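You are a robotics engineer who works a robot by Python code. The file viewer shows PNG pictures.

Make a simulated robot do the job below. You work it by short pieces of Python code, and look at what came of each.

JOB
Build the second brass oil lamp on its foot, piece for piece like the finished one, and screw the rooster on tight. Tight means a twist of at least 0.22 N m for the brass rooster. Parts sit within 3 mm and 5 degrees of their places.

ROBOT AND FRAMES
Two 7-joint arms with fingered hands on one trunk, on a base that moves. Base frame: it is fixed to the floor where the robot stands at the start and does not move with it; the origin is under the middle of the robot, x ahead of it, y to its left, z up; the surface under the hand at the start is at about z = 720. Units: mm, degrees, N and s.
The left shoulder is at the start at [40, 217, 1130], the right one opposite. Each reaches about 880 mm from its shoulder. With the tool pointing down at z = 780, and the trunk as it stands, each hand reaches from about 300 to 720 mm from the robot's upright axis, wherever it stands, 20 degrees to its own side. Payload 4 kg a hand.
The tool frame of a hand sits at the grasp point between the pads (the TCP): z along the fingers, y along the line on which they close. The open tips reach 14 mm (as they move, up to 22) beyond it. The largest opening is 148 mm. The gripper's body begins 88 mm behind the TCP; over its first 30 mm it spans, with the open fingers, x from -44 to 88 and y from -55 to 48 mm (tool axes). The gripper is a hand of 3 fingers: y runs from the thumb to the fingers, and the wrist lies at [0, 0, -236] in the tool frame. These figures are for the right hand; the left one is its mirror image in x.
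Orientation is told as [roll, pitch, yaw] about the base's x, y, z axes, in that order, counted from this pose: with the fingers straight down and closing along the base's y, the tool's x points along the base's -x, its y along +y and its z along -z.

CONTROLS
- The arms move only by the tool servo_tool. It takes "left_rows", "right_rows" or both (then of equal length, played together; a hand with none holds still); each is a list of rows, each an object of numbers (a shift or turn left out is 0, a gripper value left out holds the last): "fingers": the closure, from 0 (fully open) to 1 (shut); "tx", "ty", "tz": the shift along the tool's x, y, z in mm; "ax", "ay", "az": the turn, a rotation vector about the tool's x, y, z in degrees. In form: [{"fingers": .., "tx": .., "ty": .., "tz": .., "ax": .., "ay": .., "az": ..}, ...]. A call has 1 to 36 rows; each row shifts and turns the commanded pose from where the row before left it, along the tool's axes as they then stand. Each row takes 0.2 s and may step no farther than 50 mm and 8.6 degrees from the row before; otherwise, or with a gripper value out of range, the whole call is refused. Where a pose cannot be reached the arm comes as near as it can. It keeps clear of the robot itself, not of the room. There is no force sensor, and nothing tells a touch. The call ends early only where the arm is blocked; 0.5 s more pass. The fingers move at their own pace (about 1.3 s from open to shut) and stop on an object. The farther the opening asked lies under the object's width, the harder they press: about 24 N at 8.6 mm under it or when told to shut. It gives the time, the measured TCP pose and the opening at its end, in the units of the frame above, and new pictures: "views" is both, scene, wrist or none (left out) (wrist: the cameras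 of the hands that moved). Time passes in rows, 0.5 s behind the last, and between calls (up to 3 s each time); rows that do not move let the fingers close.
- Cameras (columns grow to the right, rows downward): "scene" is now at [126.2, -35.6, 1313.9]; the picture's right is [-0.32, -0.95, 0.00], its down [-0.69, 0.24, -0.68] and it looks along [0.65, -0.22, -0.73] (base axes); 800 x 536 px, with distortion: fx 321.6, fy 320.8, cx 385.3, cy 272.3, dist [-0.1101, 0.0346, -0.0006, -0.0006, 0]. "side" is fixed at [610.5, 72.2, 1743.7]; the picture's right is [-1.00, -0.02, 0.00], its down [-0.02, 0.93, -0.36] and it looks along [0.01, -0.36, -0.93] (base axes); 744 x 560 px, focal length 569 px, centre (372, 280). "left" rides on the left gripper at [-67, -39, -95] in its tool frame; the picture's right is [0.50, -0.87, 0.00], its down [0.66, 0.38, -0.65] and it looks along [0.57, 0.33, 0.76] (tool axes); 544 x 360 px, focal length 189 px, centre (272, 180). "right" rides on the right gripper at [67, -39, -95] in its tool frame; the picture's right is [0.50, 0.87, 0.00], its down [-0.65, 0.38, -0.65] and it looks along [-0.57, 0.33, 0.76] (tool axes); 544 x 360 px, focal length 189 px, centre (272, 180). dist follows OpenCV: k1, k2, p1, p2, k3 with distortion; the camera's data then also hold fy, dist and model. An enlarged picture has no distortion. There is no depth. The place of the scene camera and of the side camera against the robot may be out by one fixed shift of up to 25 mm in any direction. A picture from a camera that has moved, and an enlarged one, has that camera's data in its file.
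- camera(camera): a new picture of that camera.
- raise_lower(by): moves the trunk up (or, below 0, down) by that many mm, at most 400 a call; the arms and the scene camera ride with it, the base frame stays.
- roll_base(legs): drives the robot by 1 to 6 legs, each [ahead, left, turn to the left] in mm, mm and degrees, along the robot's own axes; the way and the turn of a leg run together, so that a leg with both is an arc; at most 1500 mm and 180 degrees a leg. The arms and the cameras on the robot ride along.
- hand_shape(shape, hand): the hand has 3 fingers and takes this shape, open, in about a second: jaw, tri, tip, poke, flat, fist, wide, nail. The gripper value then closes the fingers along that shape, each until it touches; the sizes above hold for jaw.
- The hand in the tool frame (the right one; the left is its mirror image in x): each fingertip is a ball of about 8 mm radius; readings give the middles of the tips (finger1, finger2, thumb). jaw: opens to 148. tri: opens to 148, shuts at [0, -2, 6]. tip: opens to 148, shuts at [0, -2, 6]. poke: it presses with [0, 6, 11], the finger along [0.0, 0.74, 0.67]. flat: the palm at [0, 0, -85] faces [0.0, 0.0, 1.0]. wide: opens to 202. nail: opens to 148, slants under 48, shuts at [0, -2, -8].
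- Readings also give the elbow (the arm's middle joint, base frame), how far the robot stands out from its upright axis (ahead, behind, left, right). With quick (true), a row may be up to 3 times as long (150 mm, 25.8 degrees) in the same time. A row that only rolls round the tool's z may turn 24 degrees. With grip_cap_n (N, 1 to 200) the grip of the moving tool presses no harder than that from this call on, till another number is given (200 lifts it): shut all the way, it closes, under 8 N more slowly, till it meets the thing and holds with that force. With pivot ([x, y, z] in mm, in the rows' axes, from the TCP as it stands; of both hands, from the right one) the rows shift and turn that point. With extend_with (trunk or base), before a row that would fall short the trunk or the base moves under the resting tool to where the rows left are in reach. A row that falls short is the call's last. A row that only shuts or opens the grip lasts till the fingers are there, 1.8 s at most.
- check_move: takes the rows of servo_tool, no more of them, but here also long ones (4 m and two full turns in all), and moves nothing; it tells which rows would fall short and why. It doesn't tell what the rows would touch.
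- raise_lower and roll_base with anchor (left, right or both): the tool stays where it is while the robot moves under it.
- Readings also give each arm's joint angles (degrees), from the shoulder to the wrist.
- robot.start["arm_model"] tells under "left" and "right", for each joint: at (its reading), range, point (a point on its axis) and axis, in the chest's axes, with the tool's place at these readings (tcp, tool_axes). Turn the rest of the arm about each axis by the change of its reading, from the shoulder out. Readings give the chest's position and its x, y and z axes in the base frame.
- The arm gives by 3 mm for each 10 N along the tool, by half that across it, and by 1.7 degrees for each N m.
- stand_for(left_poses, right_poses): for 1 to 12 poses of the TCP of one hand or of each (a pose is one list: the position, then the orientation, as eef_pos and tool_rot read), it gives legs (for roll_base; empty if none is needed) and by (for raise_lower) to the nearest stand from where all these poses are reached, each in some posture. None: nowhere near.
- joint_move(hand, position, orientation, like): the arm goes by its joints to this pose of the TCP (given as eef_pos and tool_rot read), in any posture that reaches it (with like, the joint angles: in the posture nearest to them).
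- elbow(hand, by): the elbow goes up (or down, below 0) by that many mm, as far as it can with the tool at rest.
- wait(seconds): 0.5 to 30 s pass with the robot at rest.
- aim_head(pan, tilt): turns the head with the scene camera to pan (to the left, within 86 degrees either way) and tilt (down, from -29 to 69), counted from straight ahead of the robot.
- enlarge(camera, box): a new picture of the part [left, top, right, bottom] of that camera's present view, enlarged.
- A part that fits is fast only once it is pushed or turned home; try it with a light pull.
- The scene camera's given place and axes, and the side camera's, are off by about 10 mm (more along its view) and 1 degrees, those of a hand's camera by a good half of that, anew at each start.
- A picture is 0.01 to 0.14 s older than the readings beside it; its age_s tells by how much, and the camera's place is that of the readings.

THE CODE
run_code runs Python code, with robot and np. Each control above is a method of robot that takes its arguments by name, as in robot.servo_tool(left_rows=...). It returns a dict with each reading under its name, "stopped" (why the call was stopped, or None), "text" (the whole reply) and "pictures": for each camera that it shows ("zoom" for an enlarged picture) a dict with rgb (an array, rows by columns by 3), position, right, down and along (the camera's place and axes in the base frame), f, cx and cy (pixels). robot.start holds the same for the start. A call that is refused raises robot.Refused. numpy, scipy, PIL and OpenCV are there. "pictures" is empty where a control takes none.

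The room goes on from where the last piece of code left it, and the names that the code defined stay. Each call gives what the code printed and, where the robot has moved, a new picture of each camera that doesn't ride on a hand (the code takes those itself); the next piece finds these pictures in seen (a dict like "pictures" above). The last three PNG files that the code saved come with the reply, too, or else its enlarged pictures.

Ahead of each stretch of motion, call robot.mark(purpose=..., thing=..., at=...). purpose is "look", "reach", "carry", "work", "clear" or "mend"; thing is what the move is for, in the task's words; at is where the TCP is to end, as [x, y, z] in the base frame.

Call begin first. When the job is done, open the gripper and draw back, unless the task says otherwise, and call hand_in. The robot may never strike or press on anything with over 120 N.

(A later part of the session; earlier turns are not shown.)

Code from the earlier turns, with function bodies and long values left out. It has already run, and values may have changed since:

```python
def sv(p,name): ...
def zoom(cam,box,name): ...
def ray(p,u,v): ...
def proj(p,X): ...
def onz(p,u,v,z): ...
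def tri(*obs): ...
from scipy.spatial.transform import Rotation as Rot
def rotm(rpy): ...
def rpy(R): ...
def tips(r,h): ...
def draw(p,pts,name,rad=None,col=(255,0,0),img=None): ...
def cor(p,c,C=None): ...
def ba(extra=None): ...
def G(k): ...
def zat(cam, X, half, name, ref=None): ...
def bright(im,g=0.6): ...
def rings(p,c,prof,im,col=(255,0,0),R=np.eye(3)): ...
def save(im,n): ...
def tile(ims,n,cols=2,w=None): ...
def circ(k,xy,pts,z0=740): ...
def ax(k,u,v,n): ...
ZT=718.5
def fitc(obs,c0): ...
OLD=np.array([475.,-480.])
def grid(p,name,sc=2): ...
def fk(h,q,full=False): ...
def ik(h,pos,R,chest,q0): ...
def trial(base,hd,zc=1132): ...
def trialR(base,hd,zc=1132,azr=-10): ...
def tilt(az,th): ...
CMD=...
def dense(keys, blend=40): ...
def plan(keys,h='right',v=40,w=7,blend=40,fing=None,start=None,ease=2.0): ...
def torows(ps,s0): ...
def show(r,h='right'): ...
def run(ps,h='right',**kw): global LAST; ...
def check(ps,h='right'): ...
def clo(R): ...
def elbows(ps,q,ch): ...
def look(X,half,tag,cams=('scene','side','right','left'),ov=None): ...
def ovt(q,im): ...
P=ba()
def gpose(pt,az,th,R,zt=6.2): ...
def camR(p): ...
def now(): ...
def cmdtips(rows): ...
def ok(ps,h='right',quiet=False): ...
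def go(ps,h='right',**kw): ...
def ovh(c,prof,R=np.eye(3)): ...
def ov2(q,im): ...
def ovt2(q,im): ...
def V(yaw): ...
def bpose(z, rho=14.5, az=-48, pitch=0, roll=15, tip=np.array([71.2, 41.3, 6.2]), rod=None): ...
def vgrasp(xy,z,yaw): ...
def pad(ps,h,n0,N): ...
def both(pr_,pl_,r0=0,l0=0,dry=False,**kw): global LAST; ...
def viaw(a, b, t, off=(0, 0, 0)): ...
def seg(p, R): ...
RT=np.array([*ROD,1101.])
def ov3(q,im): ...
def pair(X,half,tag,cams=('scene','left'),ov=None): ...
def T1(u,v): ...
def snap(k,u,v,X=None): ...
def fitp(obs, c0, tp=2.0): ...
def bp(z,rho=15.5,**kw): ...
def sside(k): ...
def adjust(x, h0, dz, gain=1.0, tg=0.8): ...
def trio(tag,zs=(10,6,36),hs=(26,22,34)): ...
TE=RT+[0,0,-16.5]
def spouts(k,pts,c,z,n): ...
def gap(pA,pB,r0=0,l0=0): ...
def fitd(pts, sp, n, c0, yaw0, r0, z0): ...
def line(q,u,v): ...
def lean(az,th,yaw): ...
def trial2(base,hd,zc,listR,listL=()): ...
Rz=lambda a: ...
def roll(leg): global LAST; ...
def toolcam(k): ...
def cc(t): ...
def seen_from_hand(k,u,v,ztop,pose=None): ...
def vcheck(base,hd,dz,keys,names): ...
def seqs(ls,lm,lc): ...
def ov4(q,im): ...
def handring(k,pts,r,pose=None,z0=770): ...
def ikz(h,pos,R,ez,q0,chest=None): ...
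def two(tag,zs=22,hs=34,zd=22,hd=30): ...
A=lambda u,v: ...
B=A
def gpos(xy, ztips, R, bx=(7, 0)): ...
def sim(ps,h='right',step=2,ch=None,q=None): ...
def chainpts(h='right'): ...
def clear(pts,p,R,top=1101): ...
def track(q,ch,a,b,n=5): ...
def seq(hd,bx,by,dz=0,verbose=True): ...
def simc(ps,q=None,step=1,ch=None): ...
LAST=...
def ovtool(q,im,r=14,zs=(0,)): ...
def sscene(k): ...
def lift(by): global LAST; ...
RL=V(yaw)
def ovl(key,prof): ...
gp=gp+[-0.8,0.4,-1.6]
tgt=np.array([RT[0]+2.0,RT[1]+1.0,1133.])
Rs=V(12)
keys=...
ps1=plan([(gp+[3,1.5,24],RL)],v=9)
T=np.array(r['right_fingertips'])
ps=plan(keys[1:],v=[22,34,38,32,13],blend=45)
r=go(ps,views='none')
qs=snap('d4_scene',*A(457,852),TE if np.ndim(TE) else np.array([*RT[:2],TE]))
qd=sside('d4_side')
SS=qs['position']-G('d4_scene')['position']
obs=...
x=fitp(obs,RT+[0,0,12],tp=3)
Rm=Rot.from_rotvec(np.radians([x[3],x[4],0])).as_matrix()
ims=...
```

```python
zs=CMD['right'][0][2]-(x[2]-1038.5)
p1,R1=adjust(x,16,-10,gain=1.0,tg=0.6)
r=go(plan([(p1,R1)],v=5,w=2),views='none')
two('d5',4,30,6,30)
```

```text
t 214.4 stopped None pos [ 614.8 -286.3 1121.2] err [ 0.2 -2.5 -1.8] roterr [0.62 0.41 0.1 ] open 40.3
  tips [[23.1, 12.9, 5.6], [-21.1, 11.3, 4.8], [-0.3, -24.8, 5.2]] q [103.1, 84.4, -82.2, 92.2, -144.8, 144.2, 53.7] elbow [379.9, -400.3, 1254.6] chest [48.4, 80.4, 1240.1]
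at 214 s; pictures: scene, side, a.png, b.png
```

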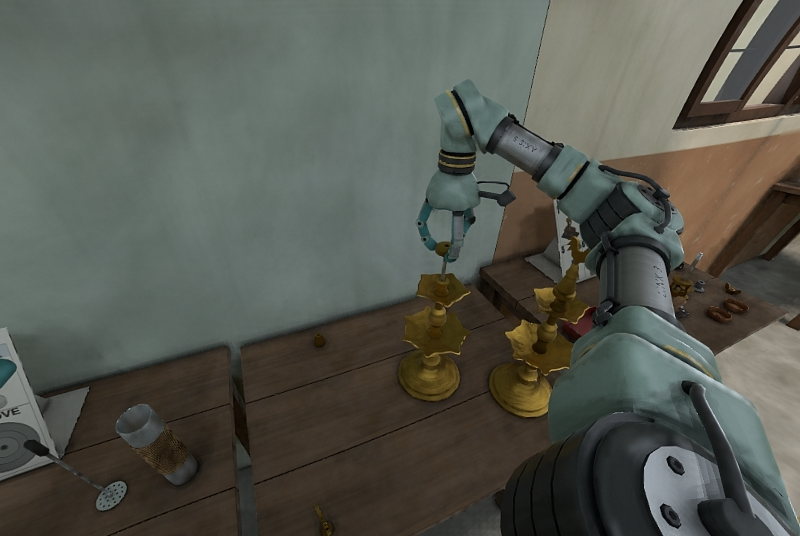

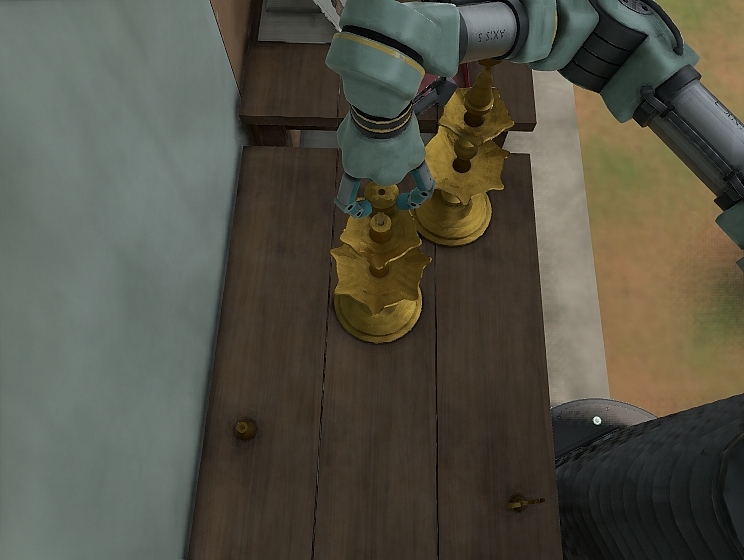

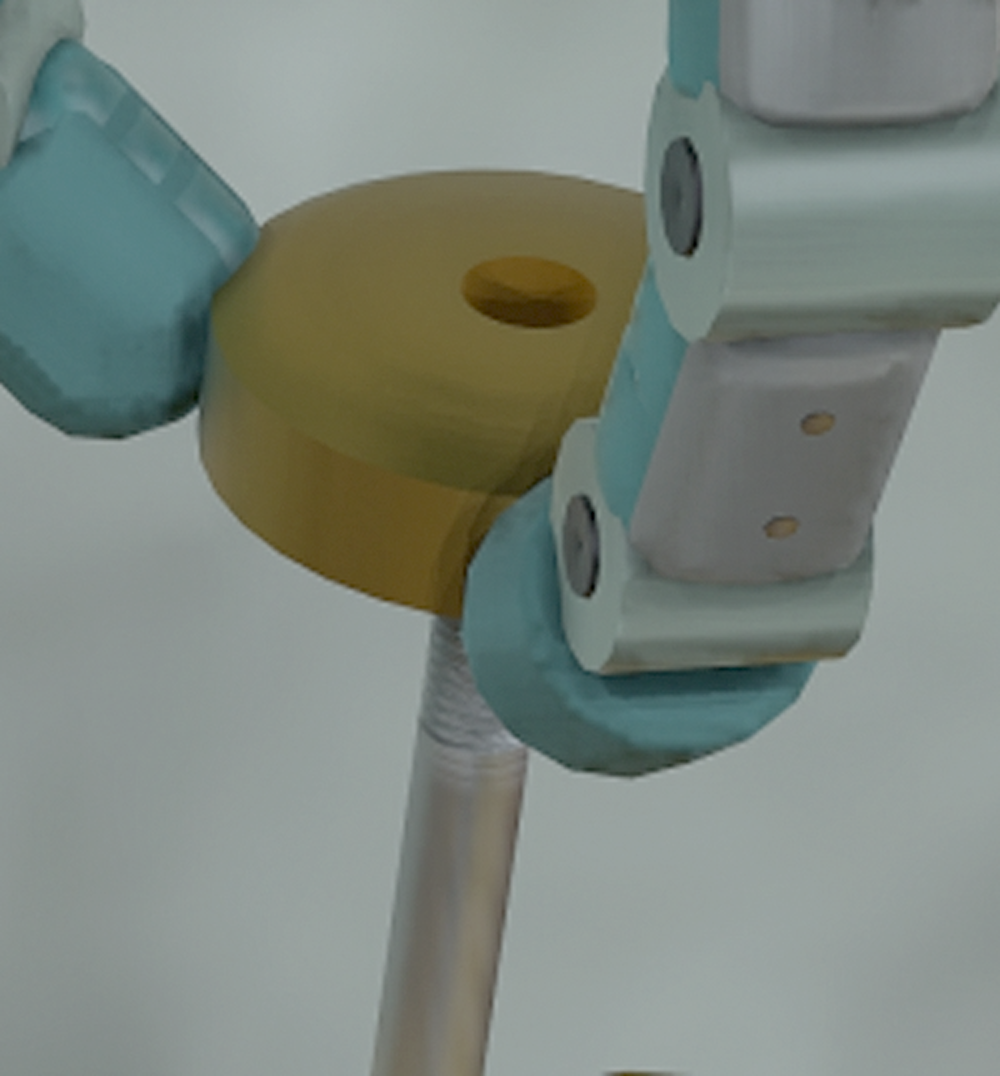

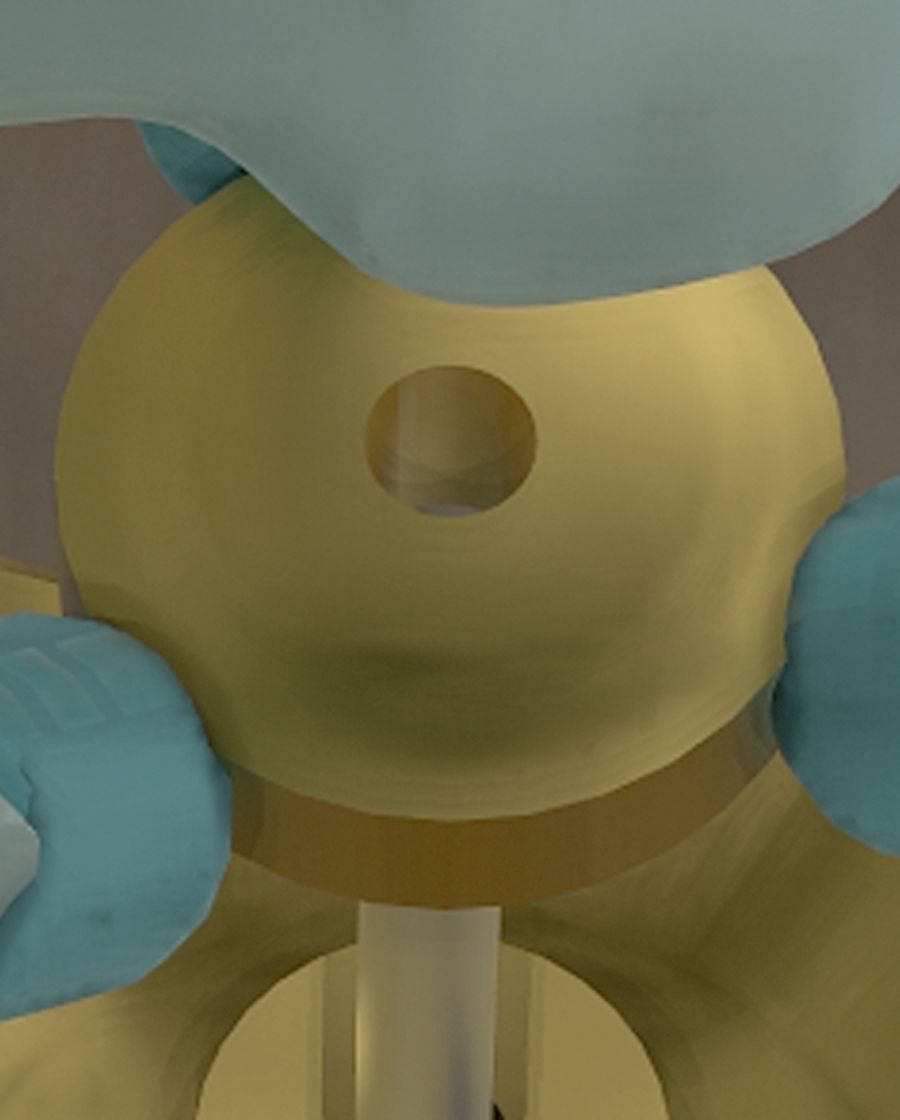

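```python
qs=snap('d5_scene',*A(472,736),TE if np.ndim(TE) else np.array([*RT[:2],TE])); qd=sside('d5_side'); print((qs['position']-G('d5_scene')['position']).round(1))
obs=[(qs,*A(529,291),16,0)]+[(qs,*A(*p),12.7,21) for p in [(214,310),(300,428),(500,494)]]+[(qs,*A(*p),3.3,21) for p in [(199,435),(300,565),(450,615)]]
obs+=[(qd,*B(451,441),16,0)]+[(qd,*B(*p),12.7,21) for p in [(56,475),(845,485),(450,821)]]+[(qd,*B(450,910),3.3,21)]
x=fitp(obs,RT+[0,0,4],tp=3)
if np.linalg.norm(x[:2]-RT[:2])<1.3:
    zs=CMD['right'][0][2]-(x[2]-1038.5); p2,R2=adjust(x,16,-2,gain=0.7,tg=0.0); print(zs)
    robot.mark(purpose='carry',thing='brass disc',at=[float(p2[0].round(0)),float(p2[1].round(0)),float(round(zs))])
    r=go(plan([(p2,R2),(p2-[0,0,10],R2),(p2-[0,0,30],R2)],v=[2.5,3,7],w=2,blend=2),views='none')
    Q=look(RT+[0,0,-25],50,'d6',cams=('scene','side'))
```

```text
[-1.5  1.3 -3. ]
bottom - rod tip [-0.82  0.63  3.91] tilt [0.37 1.72] sd [0.21 0.18 0.16 0.61 0.77] res [ 0.7  0.8 -1.6 -1.5 -0.3 -0.7  0.9  1.1 -0.2 -0.9 -0.6 -1.2 -0.5  0.3
  0.1  0.6]
1056.5863357632825
t 217.2 stopped None pos [ 615.1 -285.3 1089.5] err [-0.1 -1.1 -1.5] roterr [0.62 0.41 0.1 ] open 39.4
  tips [[23.1, 12.9, 5.6], [-21.1, 11.3, 4.8], [0.3, -26.4, 5.0]] q [97.3, 85.9, -81.8, 93.9, -138.0, 134.1, 61.1] elbow [373.0, -405.2, 1251.4] chest [48.4, 80.3, 1240.1]
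at 217 s; pictures: scene, side, t1.png
```

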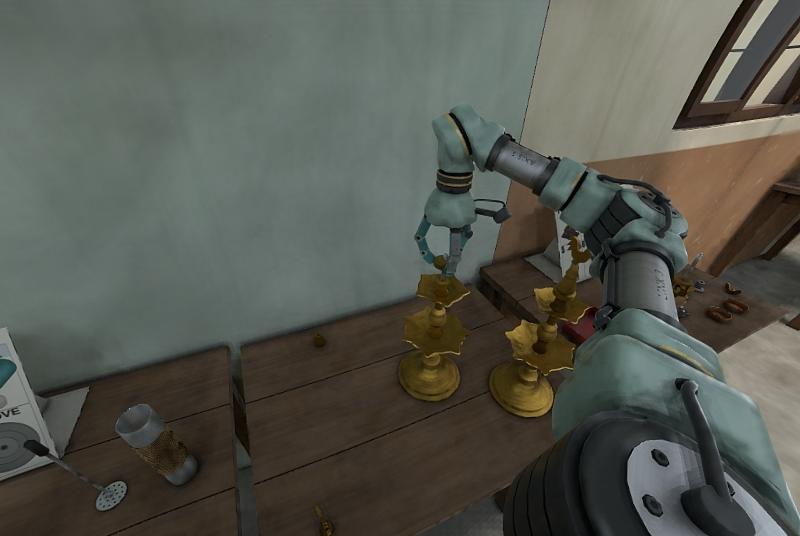

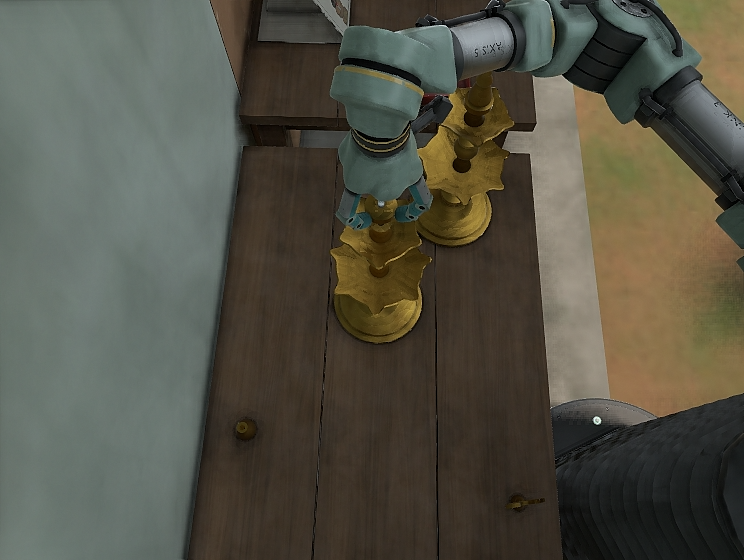

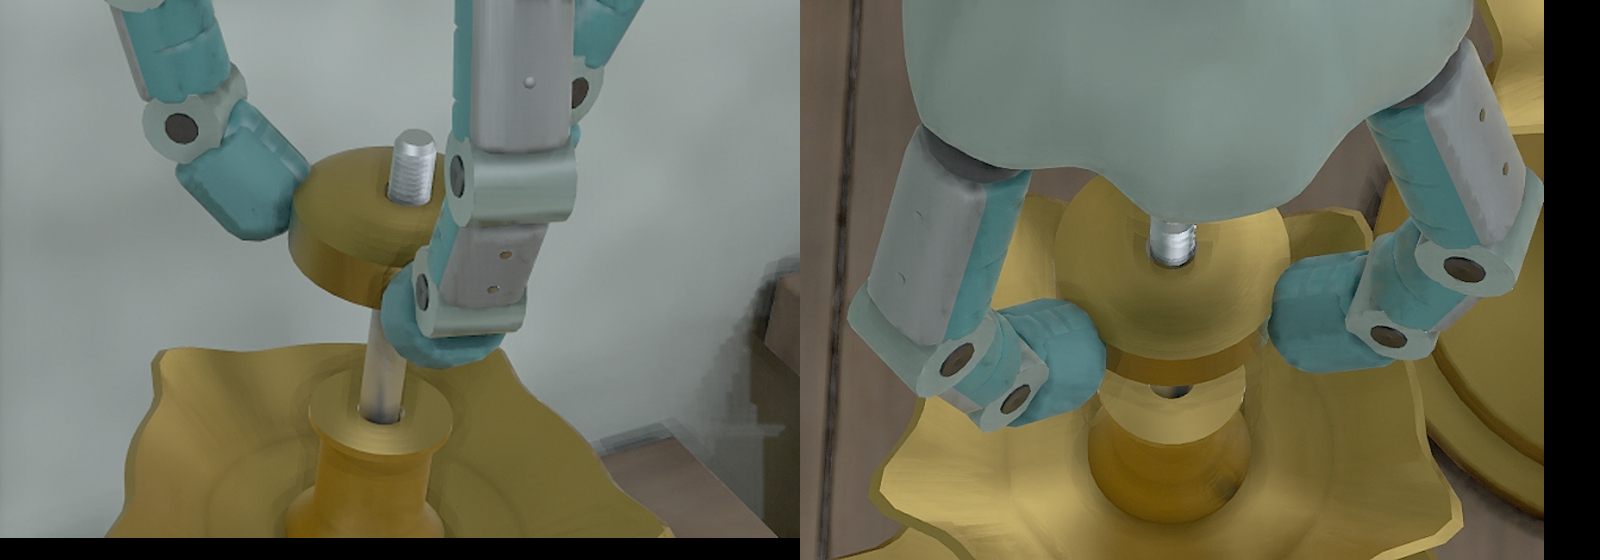

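```python
p,R=CMD['right']; pe=np.array([p[0],p[1]+0.3,zs-0.8])
r=go(plan([(pe+[0,0,5],R),(pe,R)],v=[9,3],blend=1),views='none')
if r and not r['stopped']:
    robot.mark(purpose='clear',thing='brass disc',at=[float(pe[0].round()),float(pe[1].round()),1140.])
    r=go([(pe,R,clo(31))]+plan([(pe+[0,0,84],R)],start=(pe,R),v=20),views='none')
qs=zat('scene',np.array([*RT[:2],1050]),62,'d7_scene'); qs=sscene('d7_scene')
im=rings(qs,[*RT[:2],1038.5],[(16,4.5),(12.7,21),(3.3,21)],bright(qs['rgb']))
a=zat('scene',P['cone']-[0,0,15],32,'c0_scene'); b=zat('side',P['cone']-[0,0,15],32,'c0_side')
tile([im,bright(a['rgb']),bright(b['rgb'])],'t1.png')
```

```text
t 219.0 stopped None pos [ 614.8 -284.5 1053.7] err [-0.4 -0.6 -2.1] roterr [0.62 0.41 0.1 ] open 39.6
  tips [[23.1, 12.9, 5.6], [-21.2, 11.4, 3.5], [0.3, -26.4, 5.0]] q [92.0, 87.1, -82.7, 95.5, -132.0, 123.7, 68.0] elbow [366.2, -410.0, 1243.5] chest [48.5, 80.1, 1240.1]
t 221.7 stopped None pos [ 615.7 -284.8 1137.7] err [ 0.5 -0.9 -2.1] roterr [0.62 0.41 0.1 ] open 45.7
  tips [[26.2, 15.3, 6.3], [-26.3, 14.9, 6.3], [-0.1, -31.5, 6.4]] q [103.2, 83.6, -80.1, 91.2, -149.2, 149.5, 49.3] elbow [382.8, -397.9, 1262.3] chest [48.0, 81.4, 1243.5]
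at 222 s; pictures: scene, side, t1.png
```

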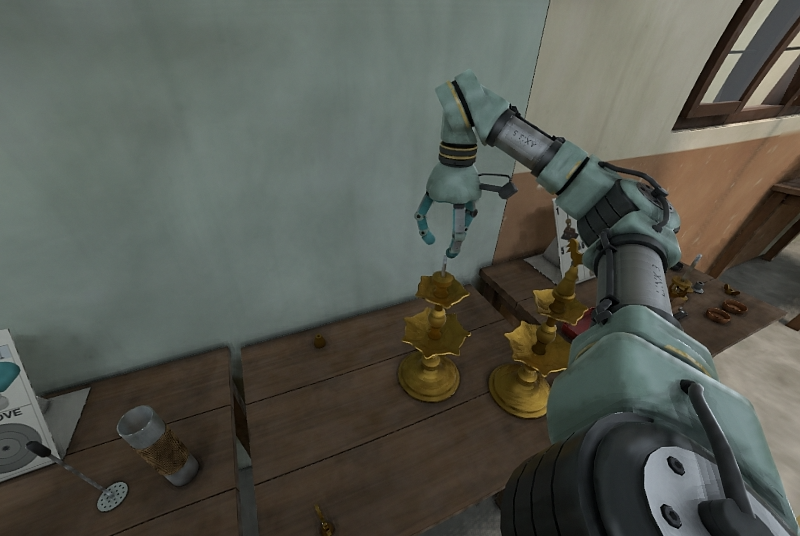

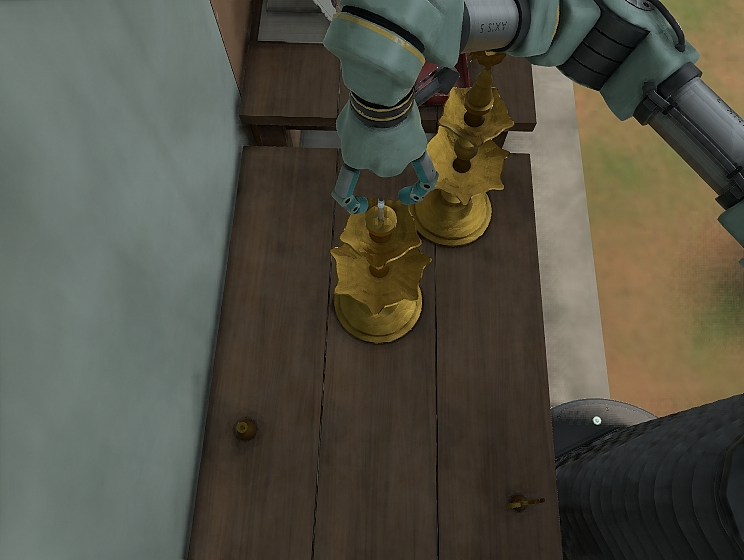

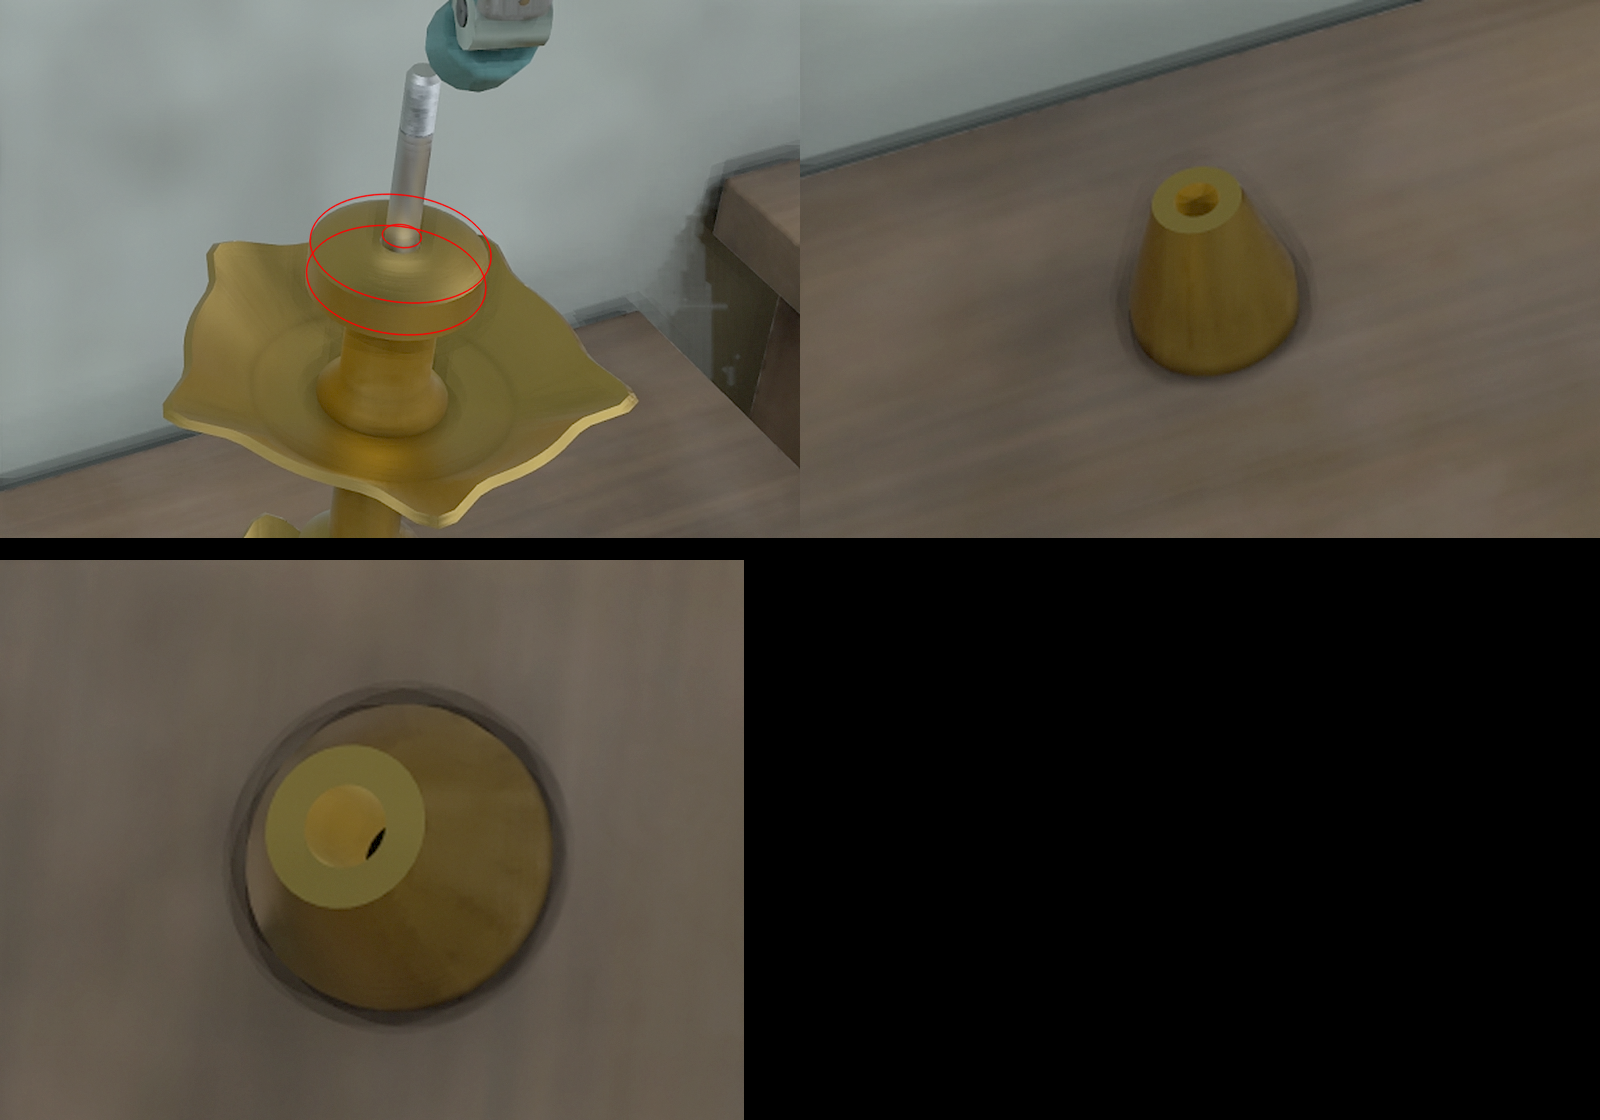

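```python
pS=cor(seen['scene'],'scene'); pD=cor(seen['side'],'side')
def hline(p,u,v): o,d=ray(p,u,v); return o[:2],d[:2]/np.linalg.norm(d[:2])
for (us,vs),(ud,vd) in [((549,5),(211,3)),((513,172),(230,70))]:
    o1,d1=hline(pS,us,vs); o2,d2=hline(pD,ud,vd); t=np.linalg.solve(np.array([d1,-d2]).T,o2-o1); print('wall end',(o1+t[0]*d1).round(0))
print('table back edge',onz(pD,243,148,ZT).round(0),onz(pD,222,330,ZT).round(0),onz(pD,204,450,ZT).round(0),onz(pD,189,555,ZT).round(0))
print('cone',onz(G('c0_side'),345,826-560,ZT+34).round(1))
b0=np.array(LAST['robot x, y, heading']); p,R=CMD['right']
for hd in (44,47,50):
    D=Rz(hd-b0[2]); s=(D@(p-[*b0[:2],0])+[*b0[:2],0],D@R)
    for th in (2,4):
        Rg=lean(0,th,30); g=gpos(P['cone'],ZT+9.5,Rg,(5,-1))+Rg@[0,-1,0]
        pre=g+[0,0,36+110]
        ps=plan([(pre+[-10,0,60],Rg),(pre,Rg)],start=s,v=[36,22]); ch=(np.array([*b0[:2],1242.]),hd)
        print(hd,th,s[0].round(0)); q,pts=simc(ps,ch=ch,step=2)
        ch=(np.array([*b0[:2],1132.]),hd); simc([(g+[0,0,36],Rg,None),(g,Rg,None)],q=q,ch=ch)
```

```text
wall end [ 902. -710.]
wall end [ 910. -719.]
table back edge [ 898. -615.  718.] [ 898. -223.  718.] [905. -12. 719.] [909. 148. 718.]
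cone [836.3 -47.1 752.5]
44 2 [ 704.  -76. 1140.]
rod [112 100  87  81  86  91  93] 
old 134 err 0 q [  67.   61.  -73.   43. -124.   94.   57.] elb [ 573. -136. 1169.]
rod [77 86 86] 
old 227 err 0 q [  63.   57.  -71.   37. -122.   89.   56.] elb [ 572. -120. 1040.]
44 4 [ 704.  -76. 1140.]
rod [112 100  87  79  79  82  83] 
old 134 err 0 q [  66.   63.  -73.   48. -124.   91.   61.] elb [ 569. -149. 1170.]
rod [67 73 73] 
old 213 err 0 q [  62.   60.  -72.   43. -122.   86.   61.] elb [ 569. -136. 1042.]
47 2 [ 711.  -41. 1140.]
rod [110 100  91  85  86  89  90] 
old 160 err 0 q [  66.   66.  -75.   47. -120.   91.   60.] elb [ 576. -142. 1177.]
rod [71 79 79] 
old 222 err 0 q [  62.   63.  -74.   42. -117.   86.   59.] elb [ 576. -129. 1048.]
47 4 [ 711.  -41. 1140.]
rod [110 100  90  83  81  82  82] 
old 160 err 0 q [  65.   68.  -76.   51. -119.   88.   64.] elb [ 573. -154. 1179.]
rod [61 69 69] 
old 211 err 0 q [  61.   65.  -75.   47. -116.   83.   64.] elb [ 573. -142. 1051.]
50 2 [ 716.   -6. 1140.]
rod [113 103  95  90  89  91  91] 
old 180 err 0 q [  66.   72.  -80.   50. -114.   88.   62.] elb [ 580. -146. 1187.]
rod [67 78 78] 
old 222 err 0 q [  61.   69.  -79.   45. -111.   83.   61.] elb [ 581. -133. 1058.]
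50 4 [ 716.   -6. 1140.]
rod [113 103  95  89  86  86  86] 
old 179 err 0 q [  66.   73.  -81.   54. -113.   84.   66.] elb [ 577. -156. 1191.]
rod [58 69 69] 
old 212 err 0 q [  61.   71.  -81.   50. -110.   79.   66.] elb [ 578. -144. 1063.]
at 222 s; pictures: none, as the robot has not moved
```

```python
def clear(pts,p=None,R=None,top=1101):
    segs=[(pts[1],pts[2],65),(pts[2],pts[3],58),(pts[3],pts[3],72),(pts[4],pts[5],48),(pts[3],pts[4],55),(pts[5],pts[5],60)]
    out=[]
    for obst in ([(RT[:2],top,4),(RT[:2],1060,21),(RT[:2],1021,60),(RT[:2],905,82)],[(np.array(OLD[:2]),1180,40),(np.array(OLD[:2]),1035,60)]):
        m=1e9
        for a,b,r in segs:
            S=np.linspace(a,b,15)
            for xy,zt,ro in obst:
                dh=np.maximum(np.linalg.norm(S[:,:2]-xy,axis=1)-ro,0); dz=np.maximum(S[:,2]-zt,0); m=min(m,np.hypot(dh,dz).min()-r)
        out.append(round(m))
    return out
RL=lean(0,2.5,30); gp=gpos(np.array([836.3,-47.1]),ZT+9.5,RL,(3,-1))+RL@[0,-1,0]; print(gp)
robot.mark(purpose='reach',thing='brass cone',at=[float(v) for v in gp.round(0)])
r=roll([0,0,19.3])
pre=gp+[-3,0,42+100]
ps=plan([(pre+[-14,0,60],RL),(pre,RL)],v=[36,22],fing=([0,1,2],[clo(31),clo(27),clo(27)])); q,pts=simc(ps,step=2)
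ch=(np.array(LAST['chest position'])-[0,0,100],LAST['robot x, y, heading'][2]); simc([(pre-[0,0,100],RL,None),(gp,RL,None)],q=q,ch=ch)
print(ok(ps+[(gp+[0,0,100],RL,None)]))
```

```text
[839.03392174 -48.1        737.09419415]
None [47.5 79.9 24.7] [46.  83.  44.2]
t 223.3 stopped None pos [ 704.1  -76.7 1139.4] err [ 1.5 -6.3 -0.4] roterr [ 0.5  0.5 -0.1] open 46.0
  tips [[26.2, 15.3, 6.3], [-27.8, 14.1, 5.8], [-0.1, -31.5, 6.4]] q [103.3, 83.7, -80.1, 91.2, -149.2, 149.6, 49.2] elbow [521.3, -258.7, 1265.7] chest [48.0, 81.9, 1243.5]
t 223.3 stopped None pos [ 363.3  486.7 1239. ] err [ 0.3 -6.8 -1. ] roterr [0.18 0.1  0.04] open 147.5
  tips [[-71.1, 41.5, 5.9], [70.8, 40.8, 6.2], [-0.4, -82.5, 6.1]] q [25.9, 15.8, -12.2, 137.9, -160.2, 57.0, 5.4] elbow [-8.9, 455.1, 934.8] chest [48.0, 81.9, 1243.5]
rod [112 101  88  79  79  84  86] 
old 137 err 0 q [  66.   63.  -74.   47. -122.   91.   60.] elb [ 570. -146. 1171.]
rod [27 38 38] 
old 217 err 0 q [  62.   58.  -73.   39. -120.   86.   58.] elb [ 571. -124. 1048.]
every row is in reach
True
at 223 s; pictures: scene, side
```

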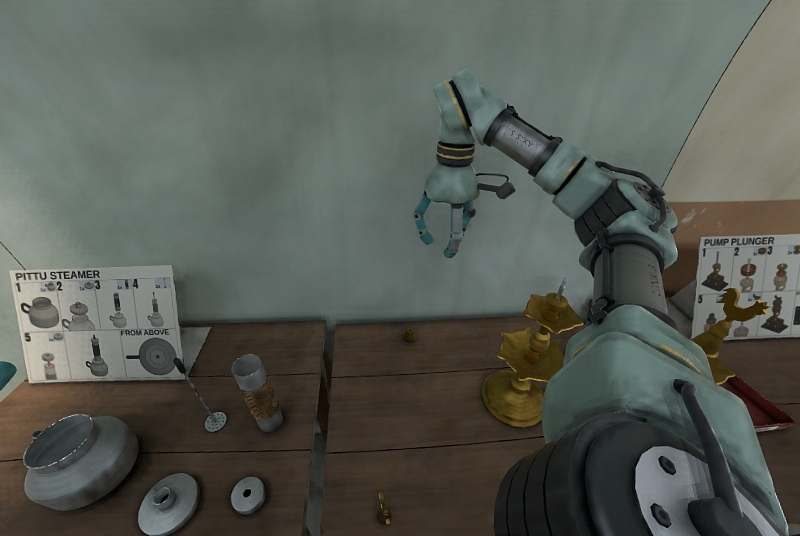

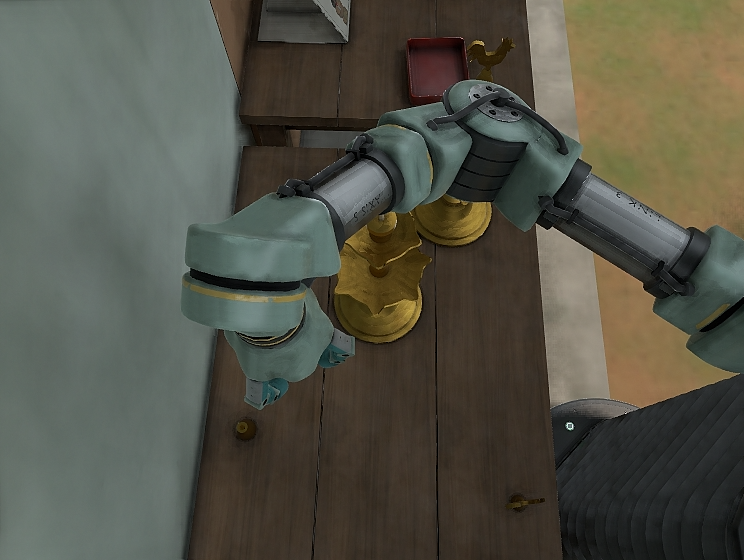

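```python
CMD['right'][0]=CMD['right'][0]+[1.0,-5.2,0]; CMD['left'][0]=CMD['left'][0]+[0.3,-6.5,0]
ps=plan([(pre+[-14,0,60],RL),(pre,RL)],v=[36,22],fing=([0,1,2],[clo(31),clo(27),clo(27)]))
r=go(ps,views='none'); pts=chainpts(); cl=[clear(pts-[0,0,z])[0] for z in (0,50,75,100)]; print(cl)
if r and not r['stopped'] and min(cl)>18:
    r=lift(-100); print(clear(chainpts()))
    Q=look(P['cone']+[0,0,0],48,'c1',cams=('scene','right'))
```

```text
t 226.1 stopped None pos [832.8 -47.1 877.1] err [-3.2  1.  -2. ] roterr [ 0.42  0.78 -0.3 ] open 38.6
  tips [[24.4, 12.9, 6.3], [-24.3, 12.8, 5.7], [-0.4, -26.7, 6.4]] q [65.4, 63.2, -74.0, 48.4, -121.5, 90.9, 61.5] elbow [569.6, -149.1, 1171.3] chest [49.9, 84.0, 1243.5]
[82, 56, 38, 23]
trunk -100.0 -98.79999999999995 None
t 227.9 stopped None pos [833.3 -47.9 778. ] err [-2.7  0.2 -1.1] roterr [ 0.38  0.64 -0.3 ] open 38.6
  tips [[24.4, 12.9, 6.3], [-24.3, 12.8, 5.7], [-0.4, -26.7, 6.4]] q [66.6, 63.3, -76.3, 48.3, -120.1, 90.0, 61.8] elbow [570.6, -147.9, 1075.2] chest [49.2, 81.8, 1144.7]
[24, 213]
at 228 s; pictures: scene, side, t1.png
```

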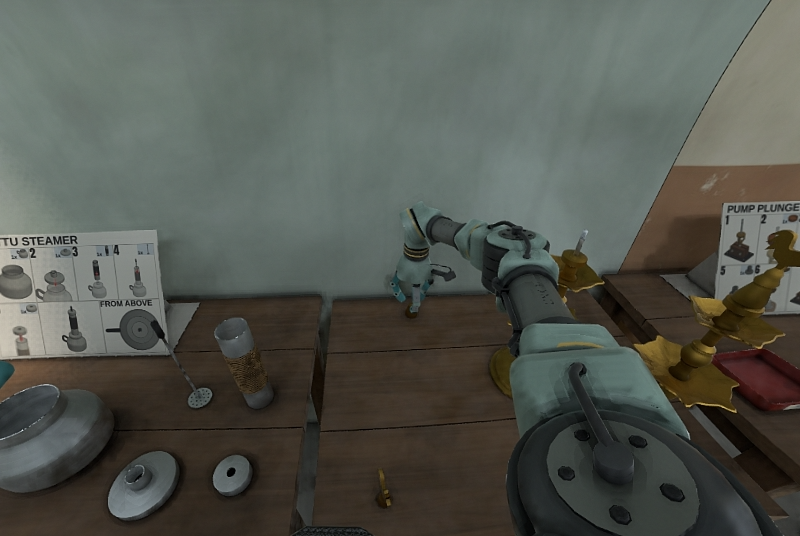

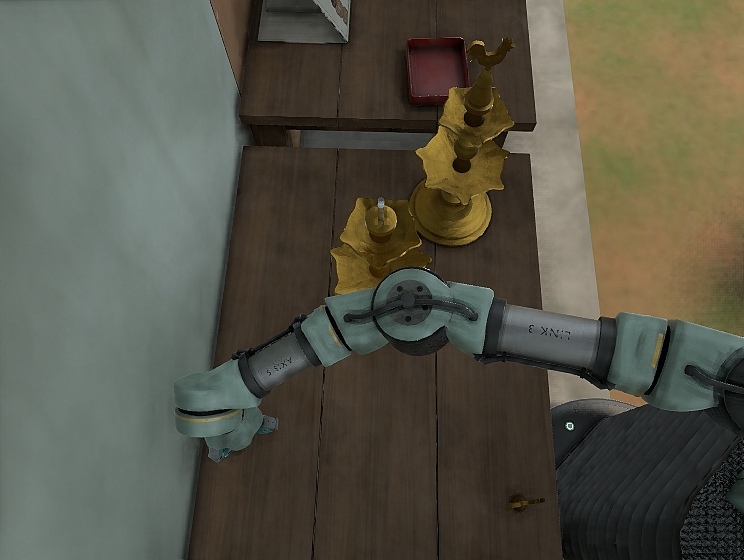

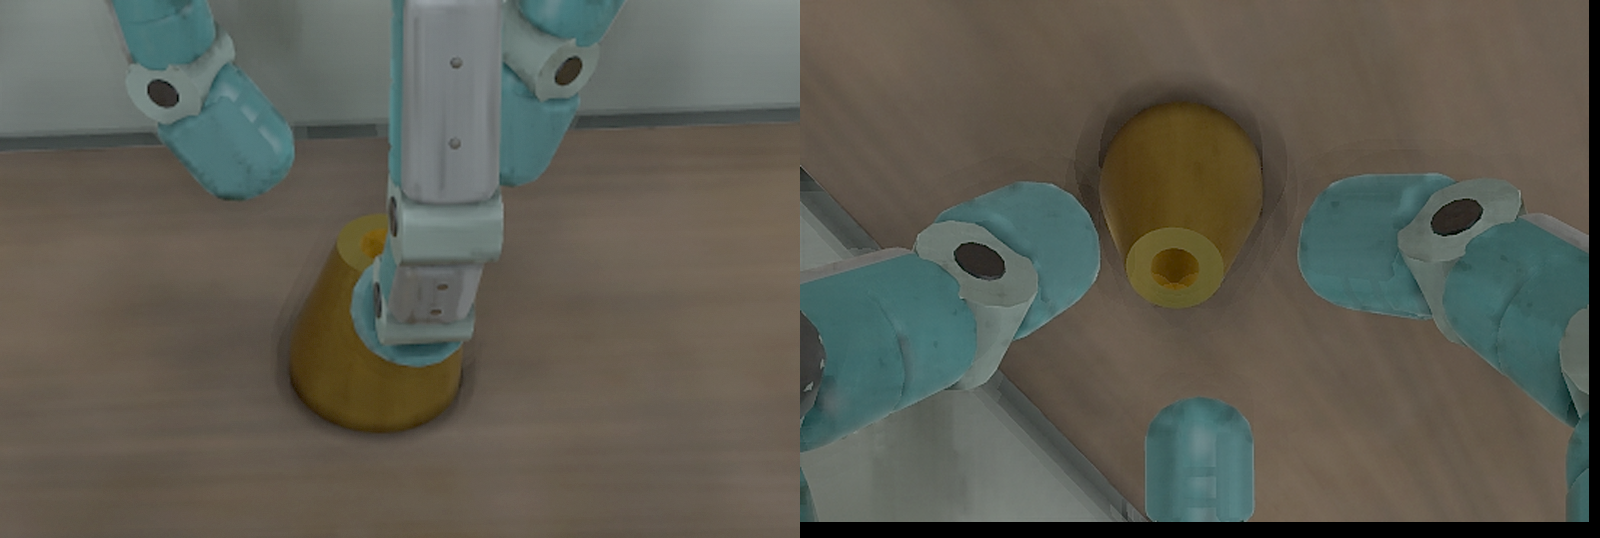

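```python
print(handring('c1_right',[T1(1126,267),T1(1224.5,269),T1(1175,227.5),T1(1175,308)],9,z0=752))
for z in (751.5,753,754.5): print(seen_from_hand('c1_right',*T1(1175,268),z).round(1))
print(handring('c1_right',[T1(1100,180),T1(1262.5,182),T1(1182,101)],17,z0=724))
print('cmd axis',(CMD['right'][0]+RL@[0,0,6]).round(1),gp, tips(LAST,'right').round(1))
```

```text
(array([843.2, -46.7, 751.7]), array([ 0.04,  0.04, -0.04, -0.04]))
[843.1 -46.9 751.5]
[842.5 -47.8 753. ]
[841.9 -48.6 754.5]
(array([842.5, -48.8, 722.5]), array([-0., -0.,  0.]))
cmd axis [836.3 -48.1 773.1] [839.03392174 -48.1        737.09419415] [[805.9 -48.7 770.8]
 [848.2 -24.7 772.9]
 [847.1 -70.9 771.9]]
at 228 s; pictures: none, as the robot has not moved
```

```python
gp=np.array([842.3,-47.9,735.6])
ps=plan([(gp+[0,0,24],RL),(gp,RL)],v=[9,8],blend=8); simc(ps)
r=go(ps,views='none'); print(clear(chainpts()),tips(LAST,'right').round(1))
Q=look(P['cone']+[0,0,-18],36,'c2',cams=('scene','right'))
ovl('c2_right',[(34-10.5,4.5),(34-10.5,9),(4-10.5,17)])
```

```text
rod [28 30 34 37 39 41 43 44 44] 
old 218 err 0 q [  63.   57.  -75.   36. -118.   85.   57.] elb [ 573. -117. 1049.]
t 230.1 stopped None pos [839.1 -47.5 734.3] err [-3.2  0.4 -1.3] roterr [ 0.38  0.64 -0.3 ] open 39.6
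  tips [[23.0, 12.4, 4.4], [-24.3, 12.8, 5.7], [-0.4, -26.7, 6.4]] q [62.8, 57.6, -74.9, 37.0, -117.1, 85.2, 57.4] elbow [570.3, -116.7, 1048.1] chest [47.5, 83.0, 1146.0]
[42, 241] [[813.1 -48.1 729.1]
 [854.  -24.3 729.2]
 [852.9 -70.5 728.2]]
at 230 s; pictures: scene, side, t1.png, a.png
```

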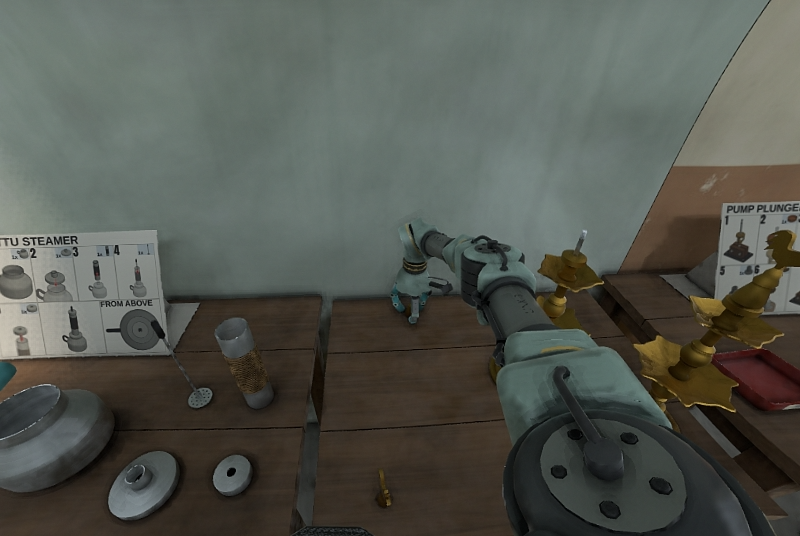

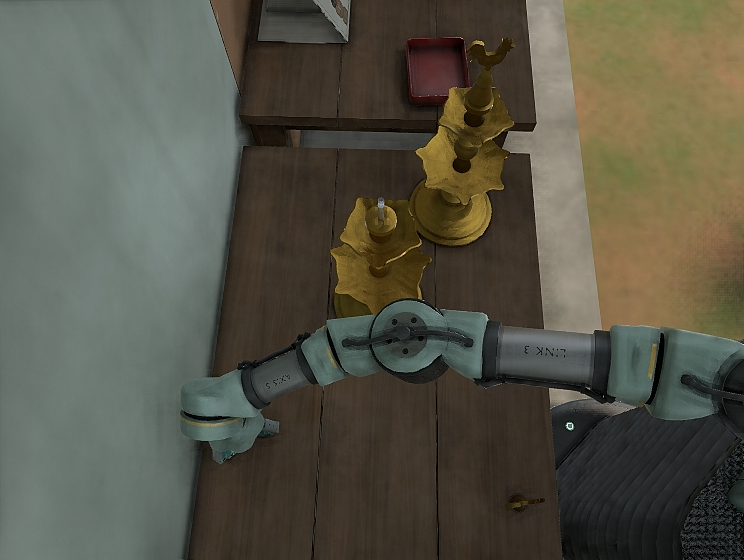

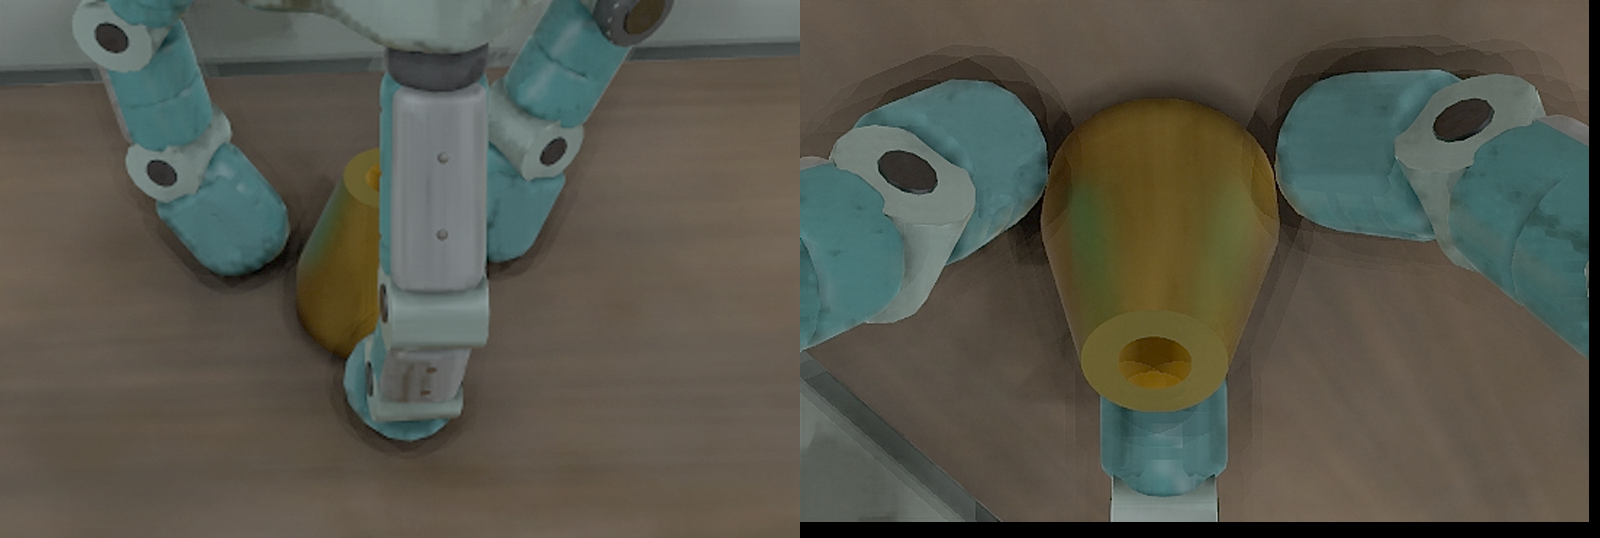

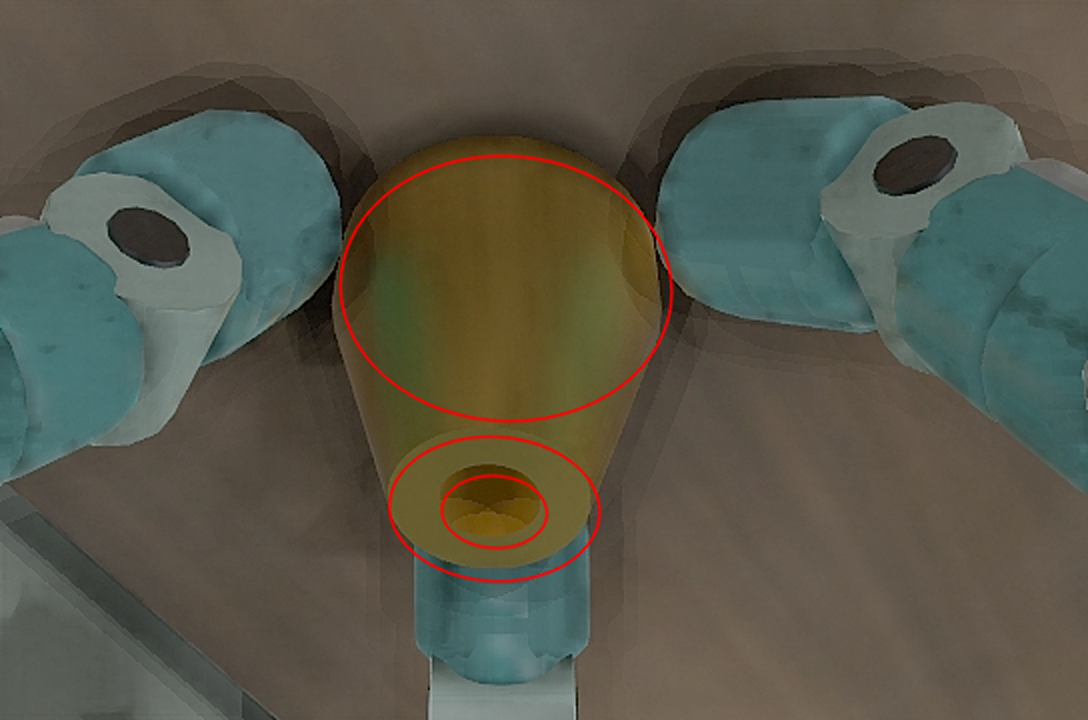

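```python
gp=gp+[0.3,-0.4,0.5]
r=go([(gp,RL,clo(20.2)),(gp,RL,None),(gp,RL,None)],views='none')
T=np.array(r['right_fingertips']); print(np.linalg.norm(T[:,:2],axis=1).round(1))
Q=look(P['cone']+[0,0,-18],36,'c3',cams=('scene','right'))
```

```text
t 231.8 stopped None pos [839.  -47.7 734.2] err [-3.6  0.6 -1.9] roterr [ 0.3   0.59 -0.4 ] open 30.1
  tips [[19.8, 10.5, 5.0], [-17.5, 10.8, 4.4], [0.2, -21.1, 4.4]] q [62.7, 57.8, -74.9, 37.4, -117.1, 85.1, 57.7] elbow [571.3, -121.7, 1049.5] chest [47.5, 82.9, 1146.0]
[22.4 20.6 21.1]
at 232 s; pictures: scene, side, t1.png
```

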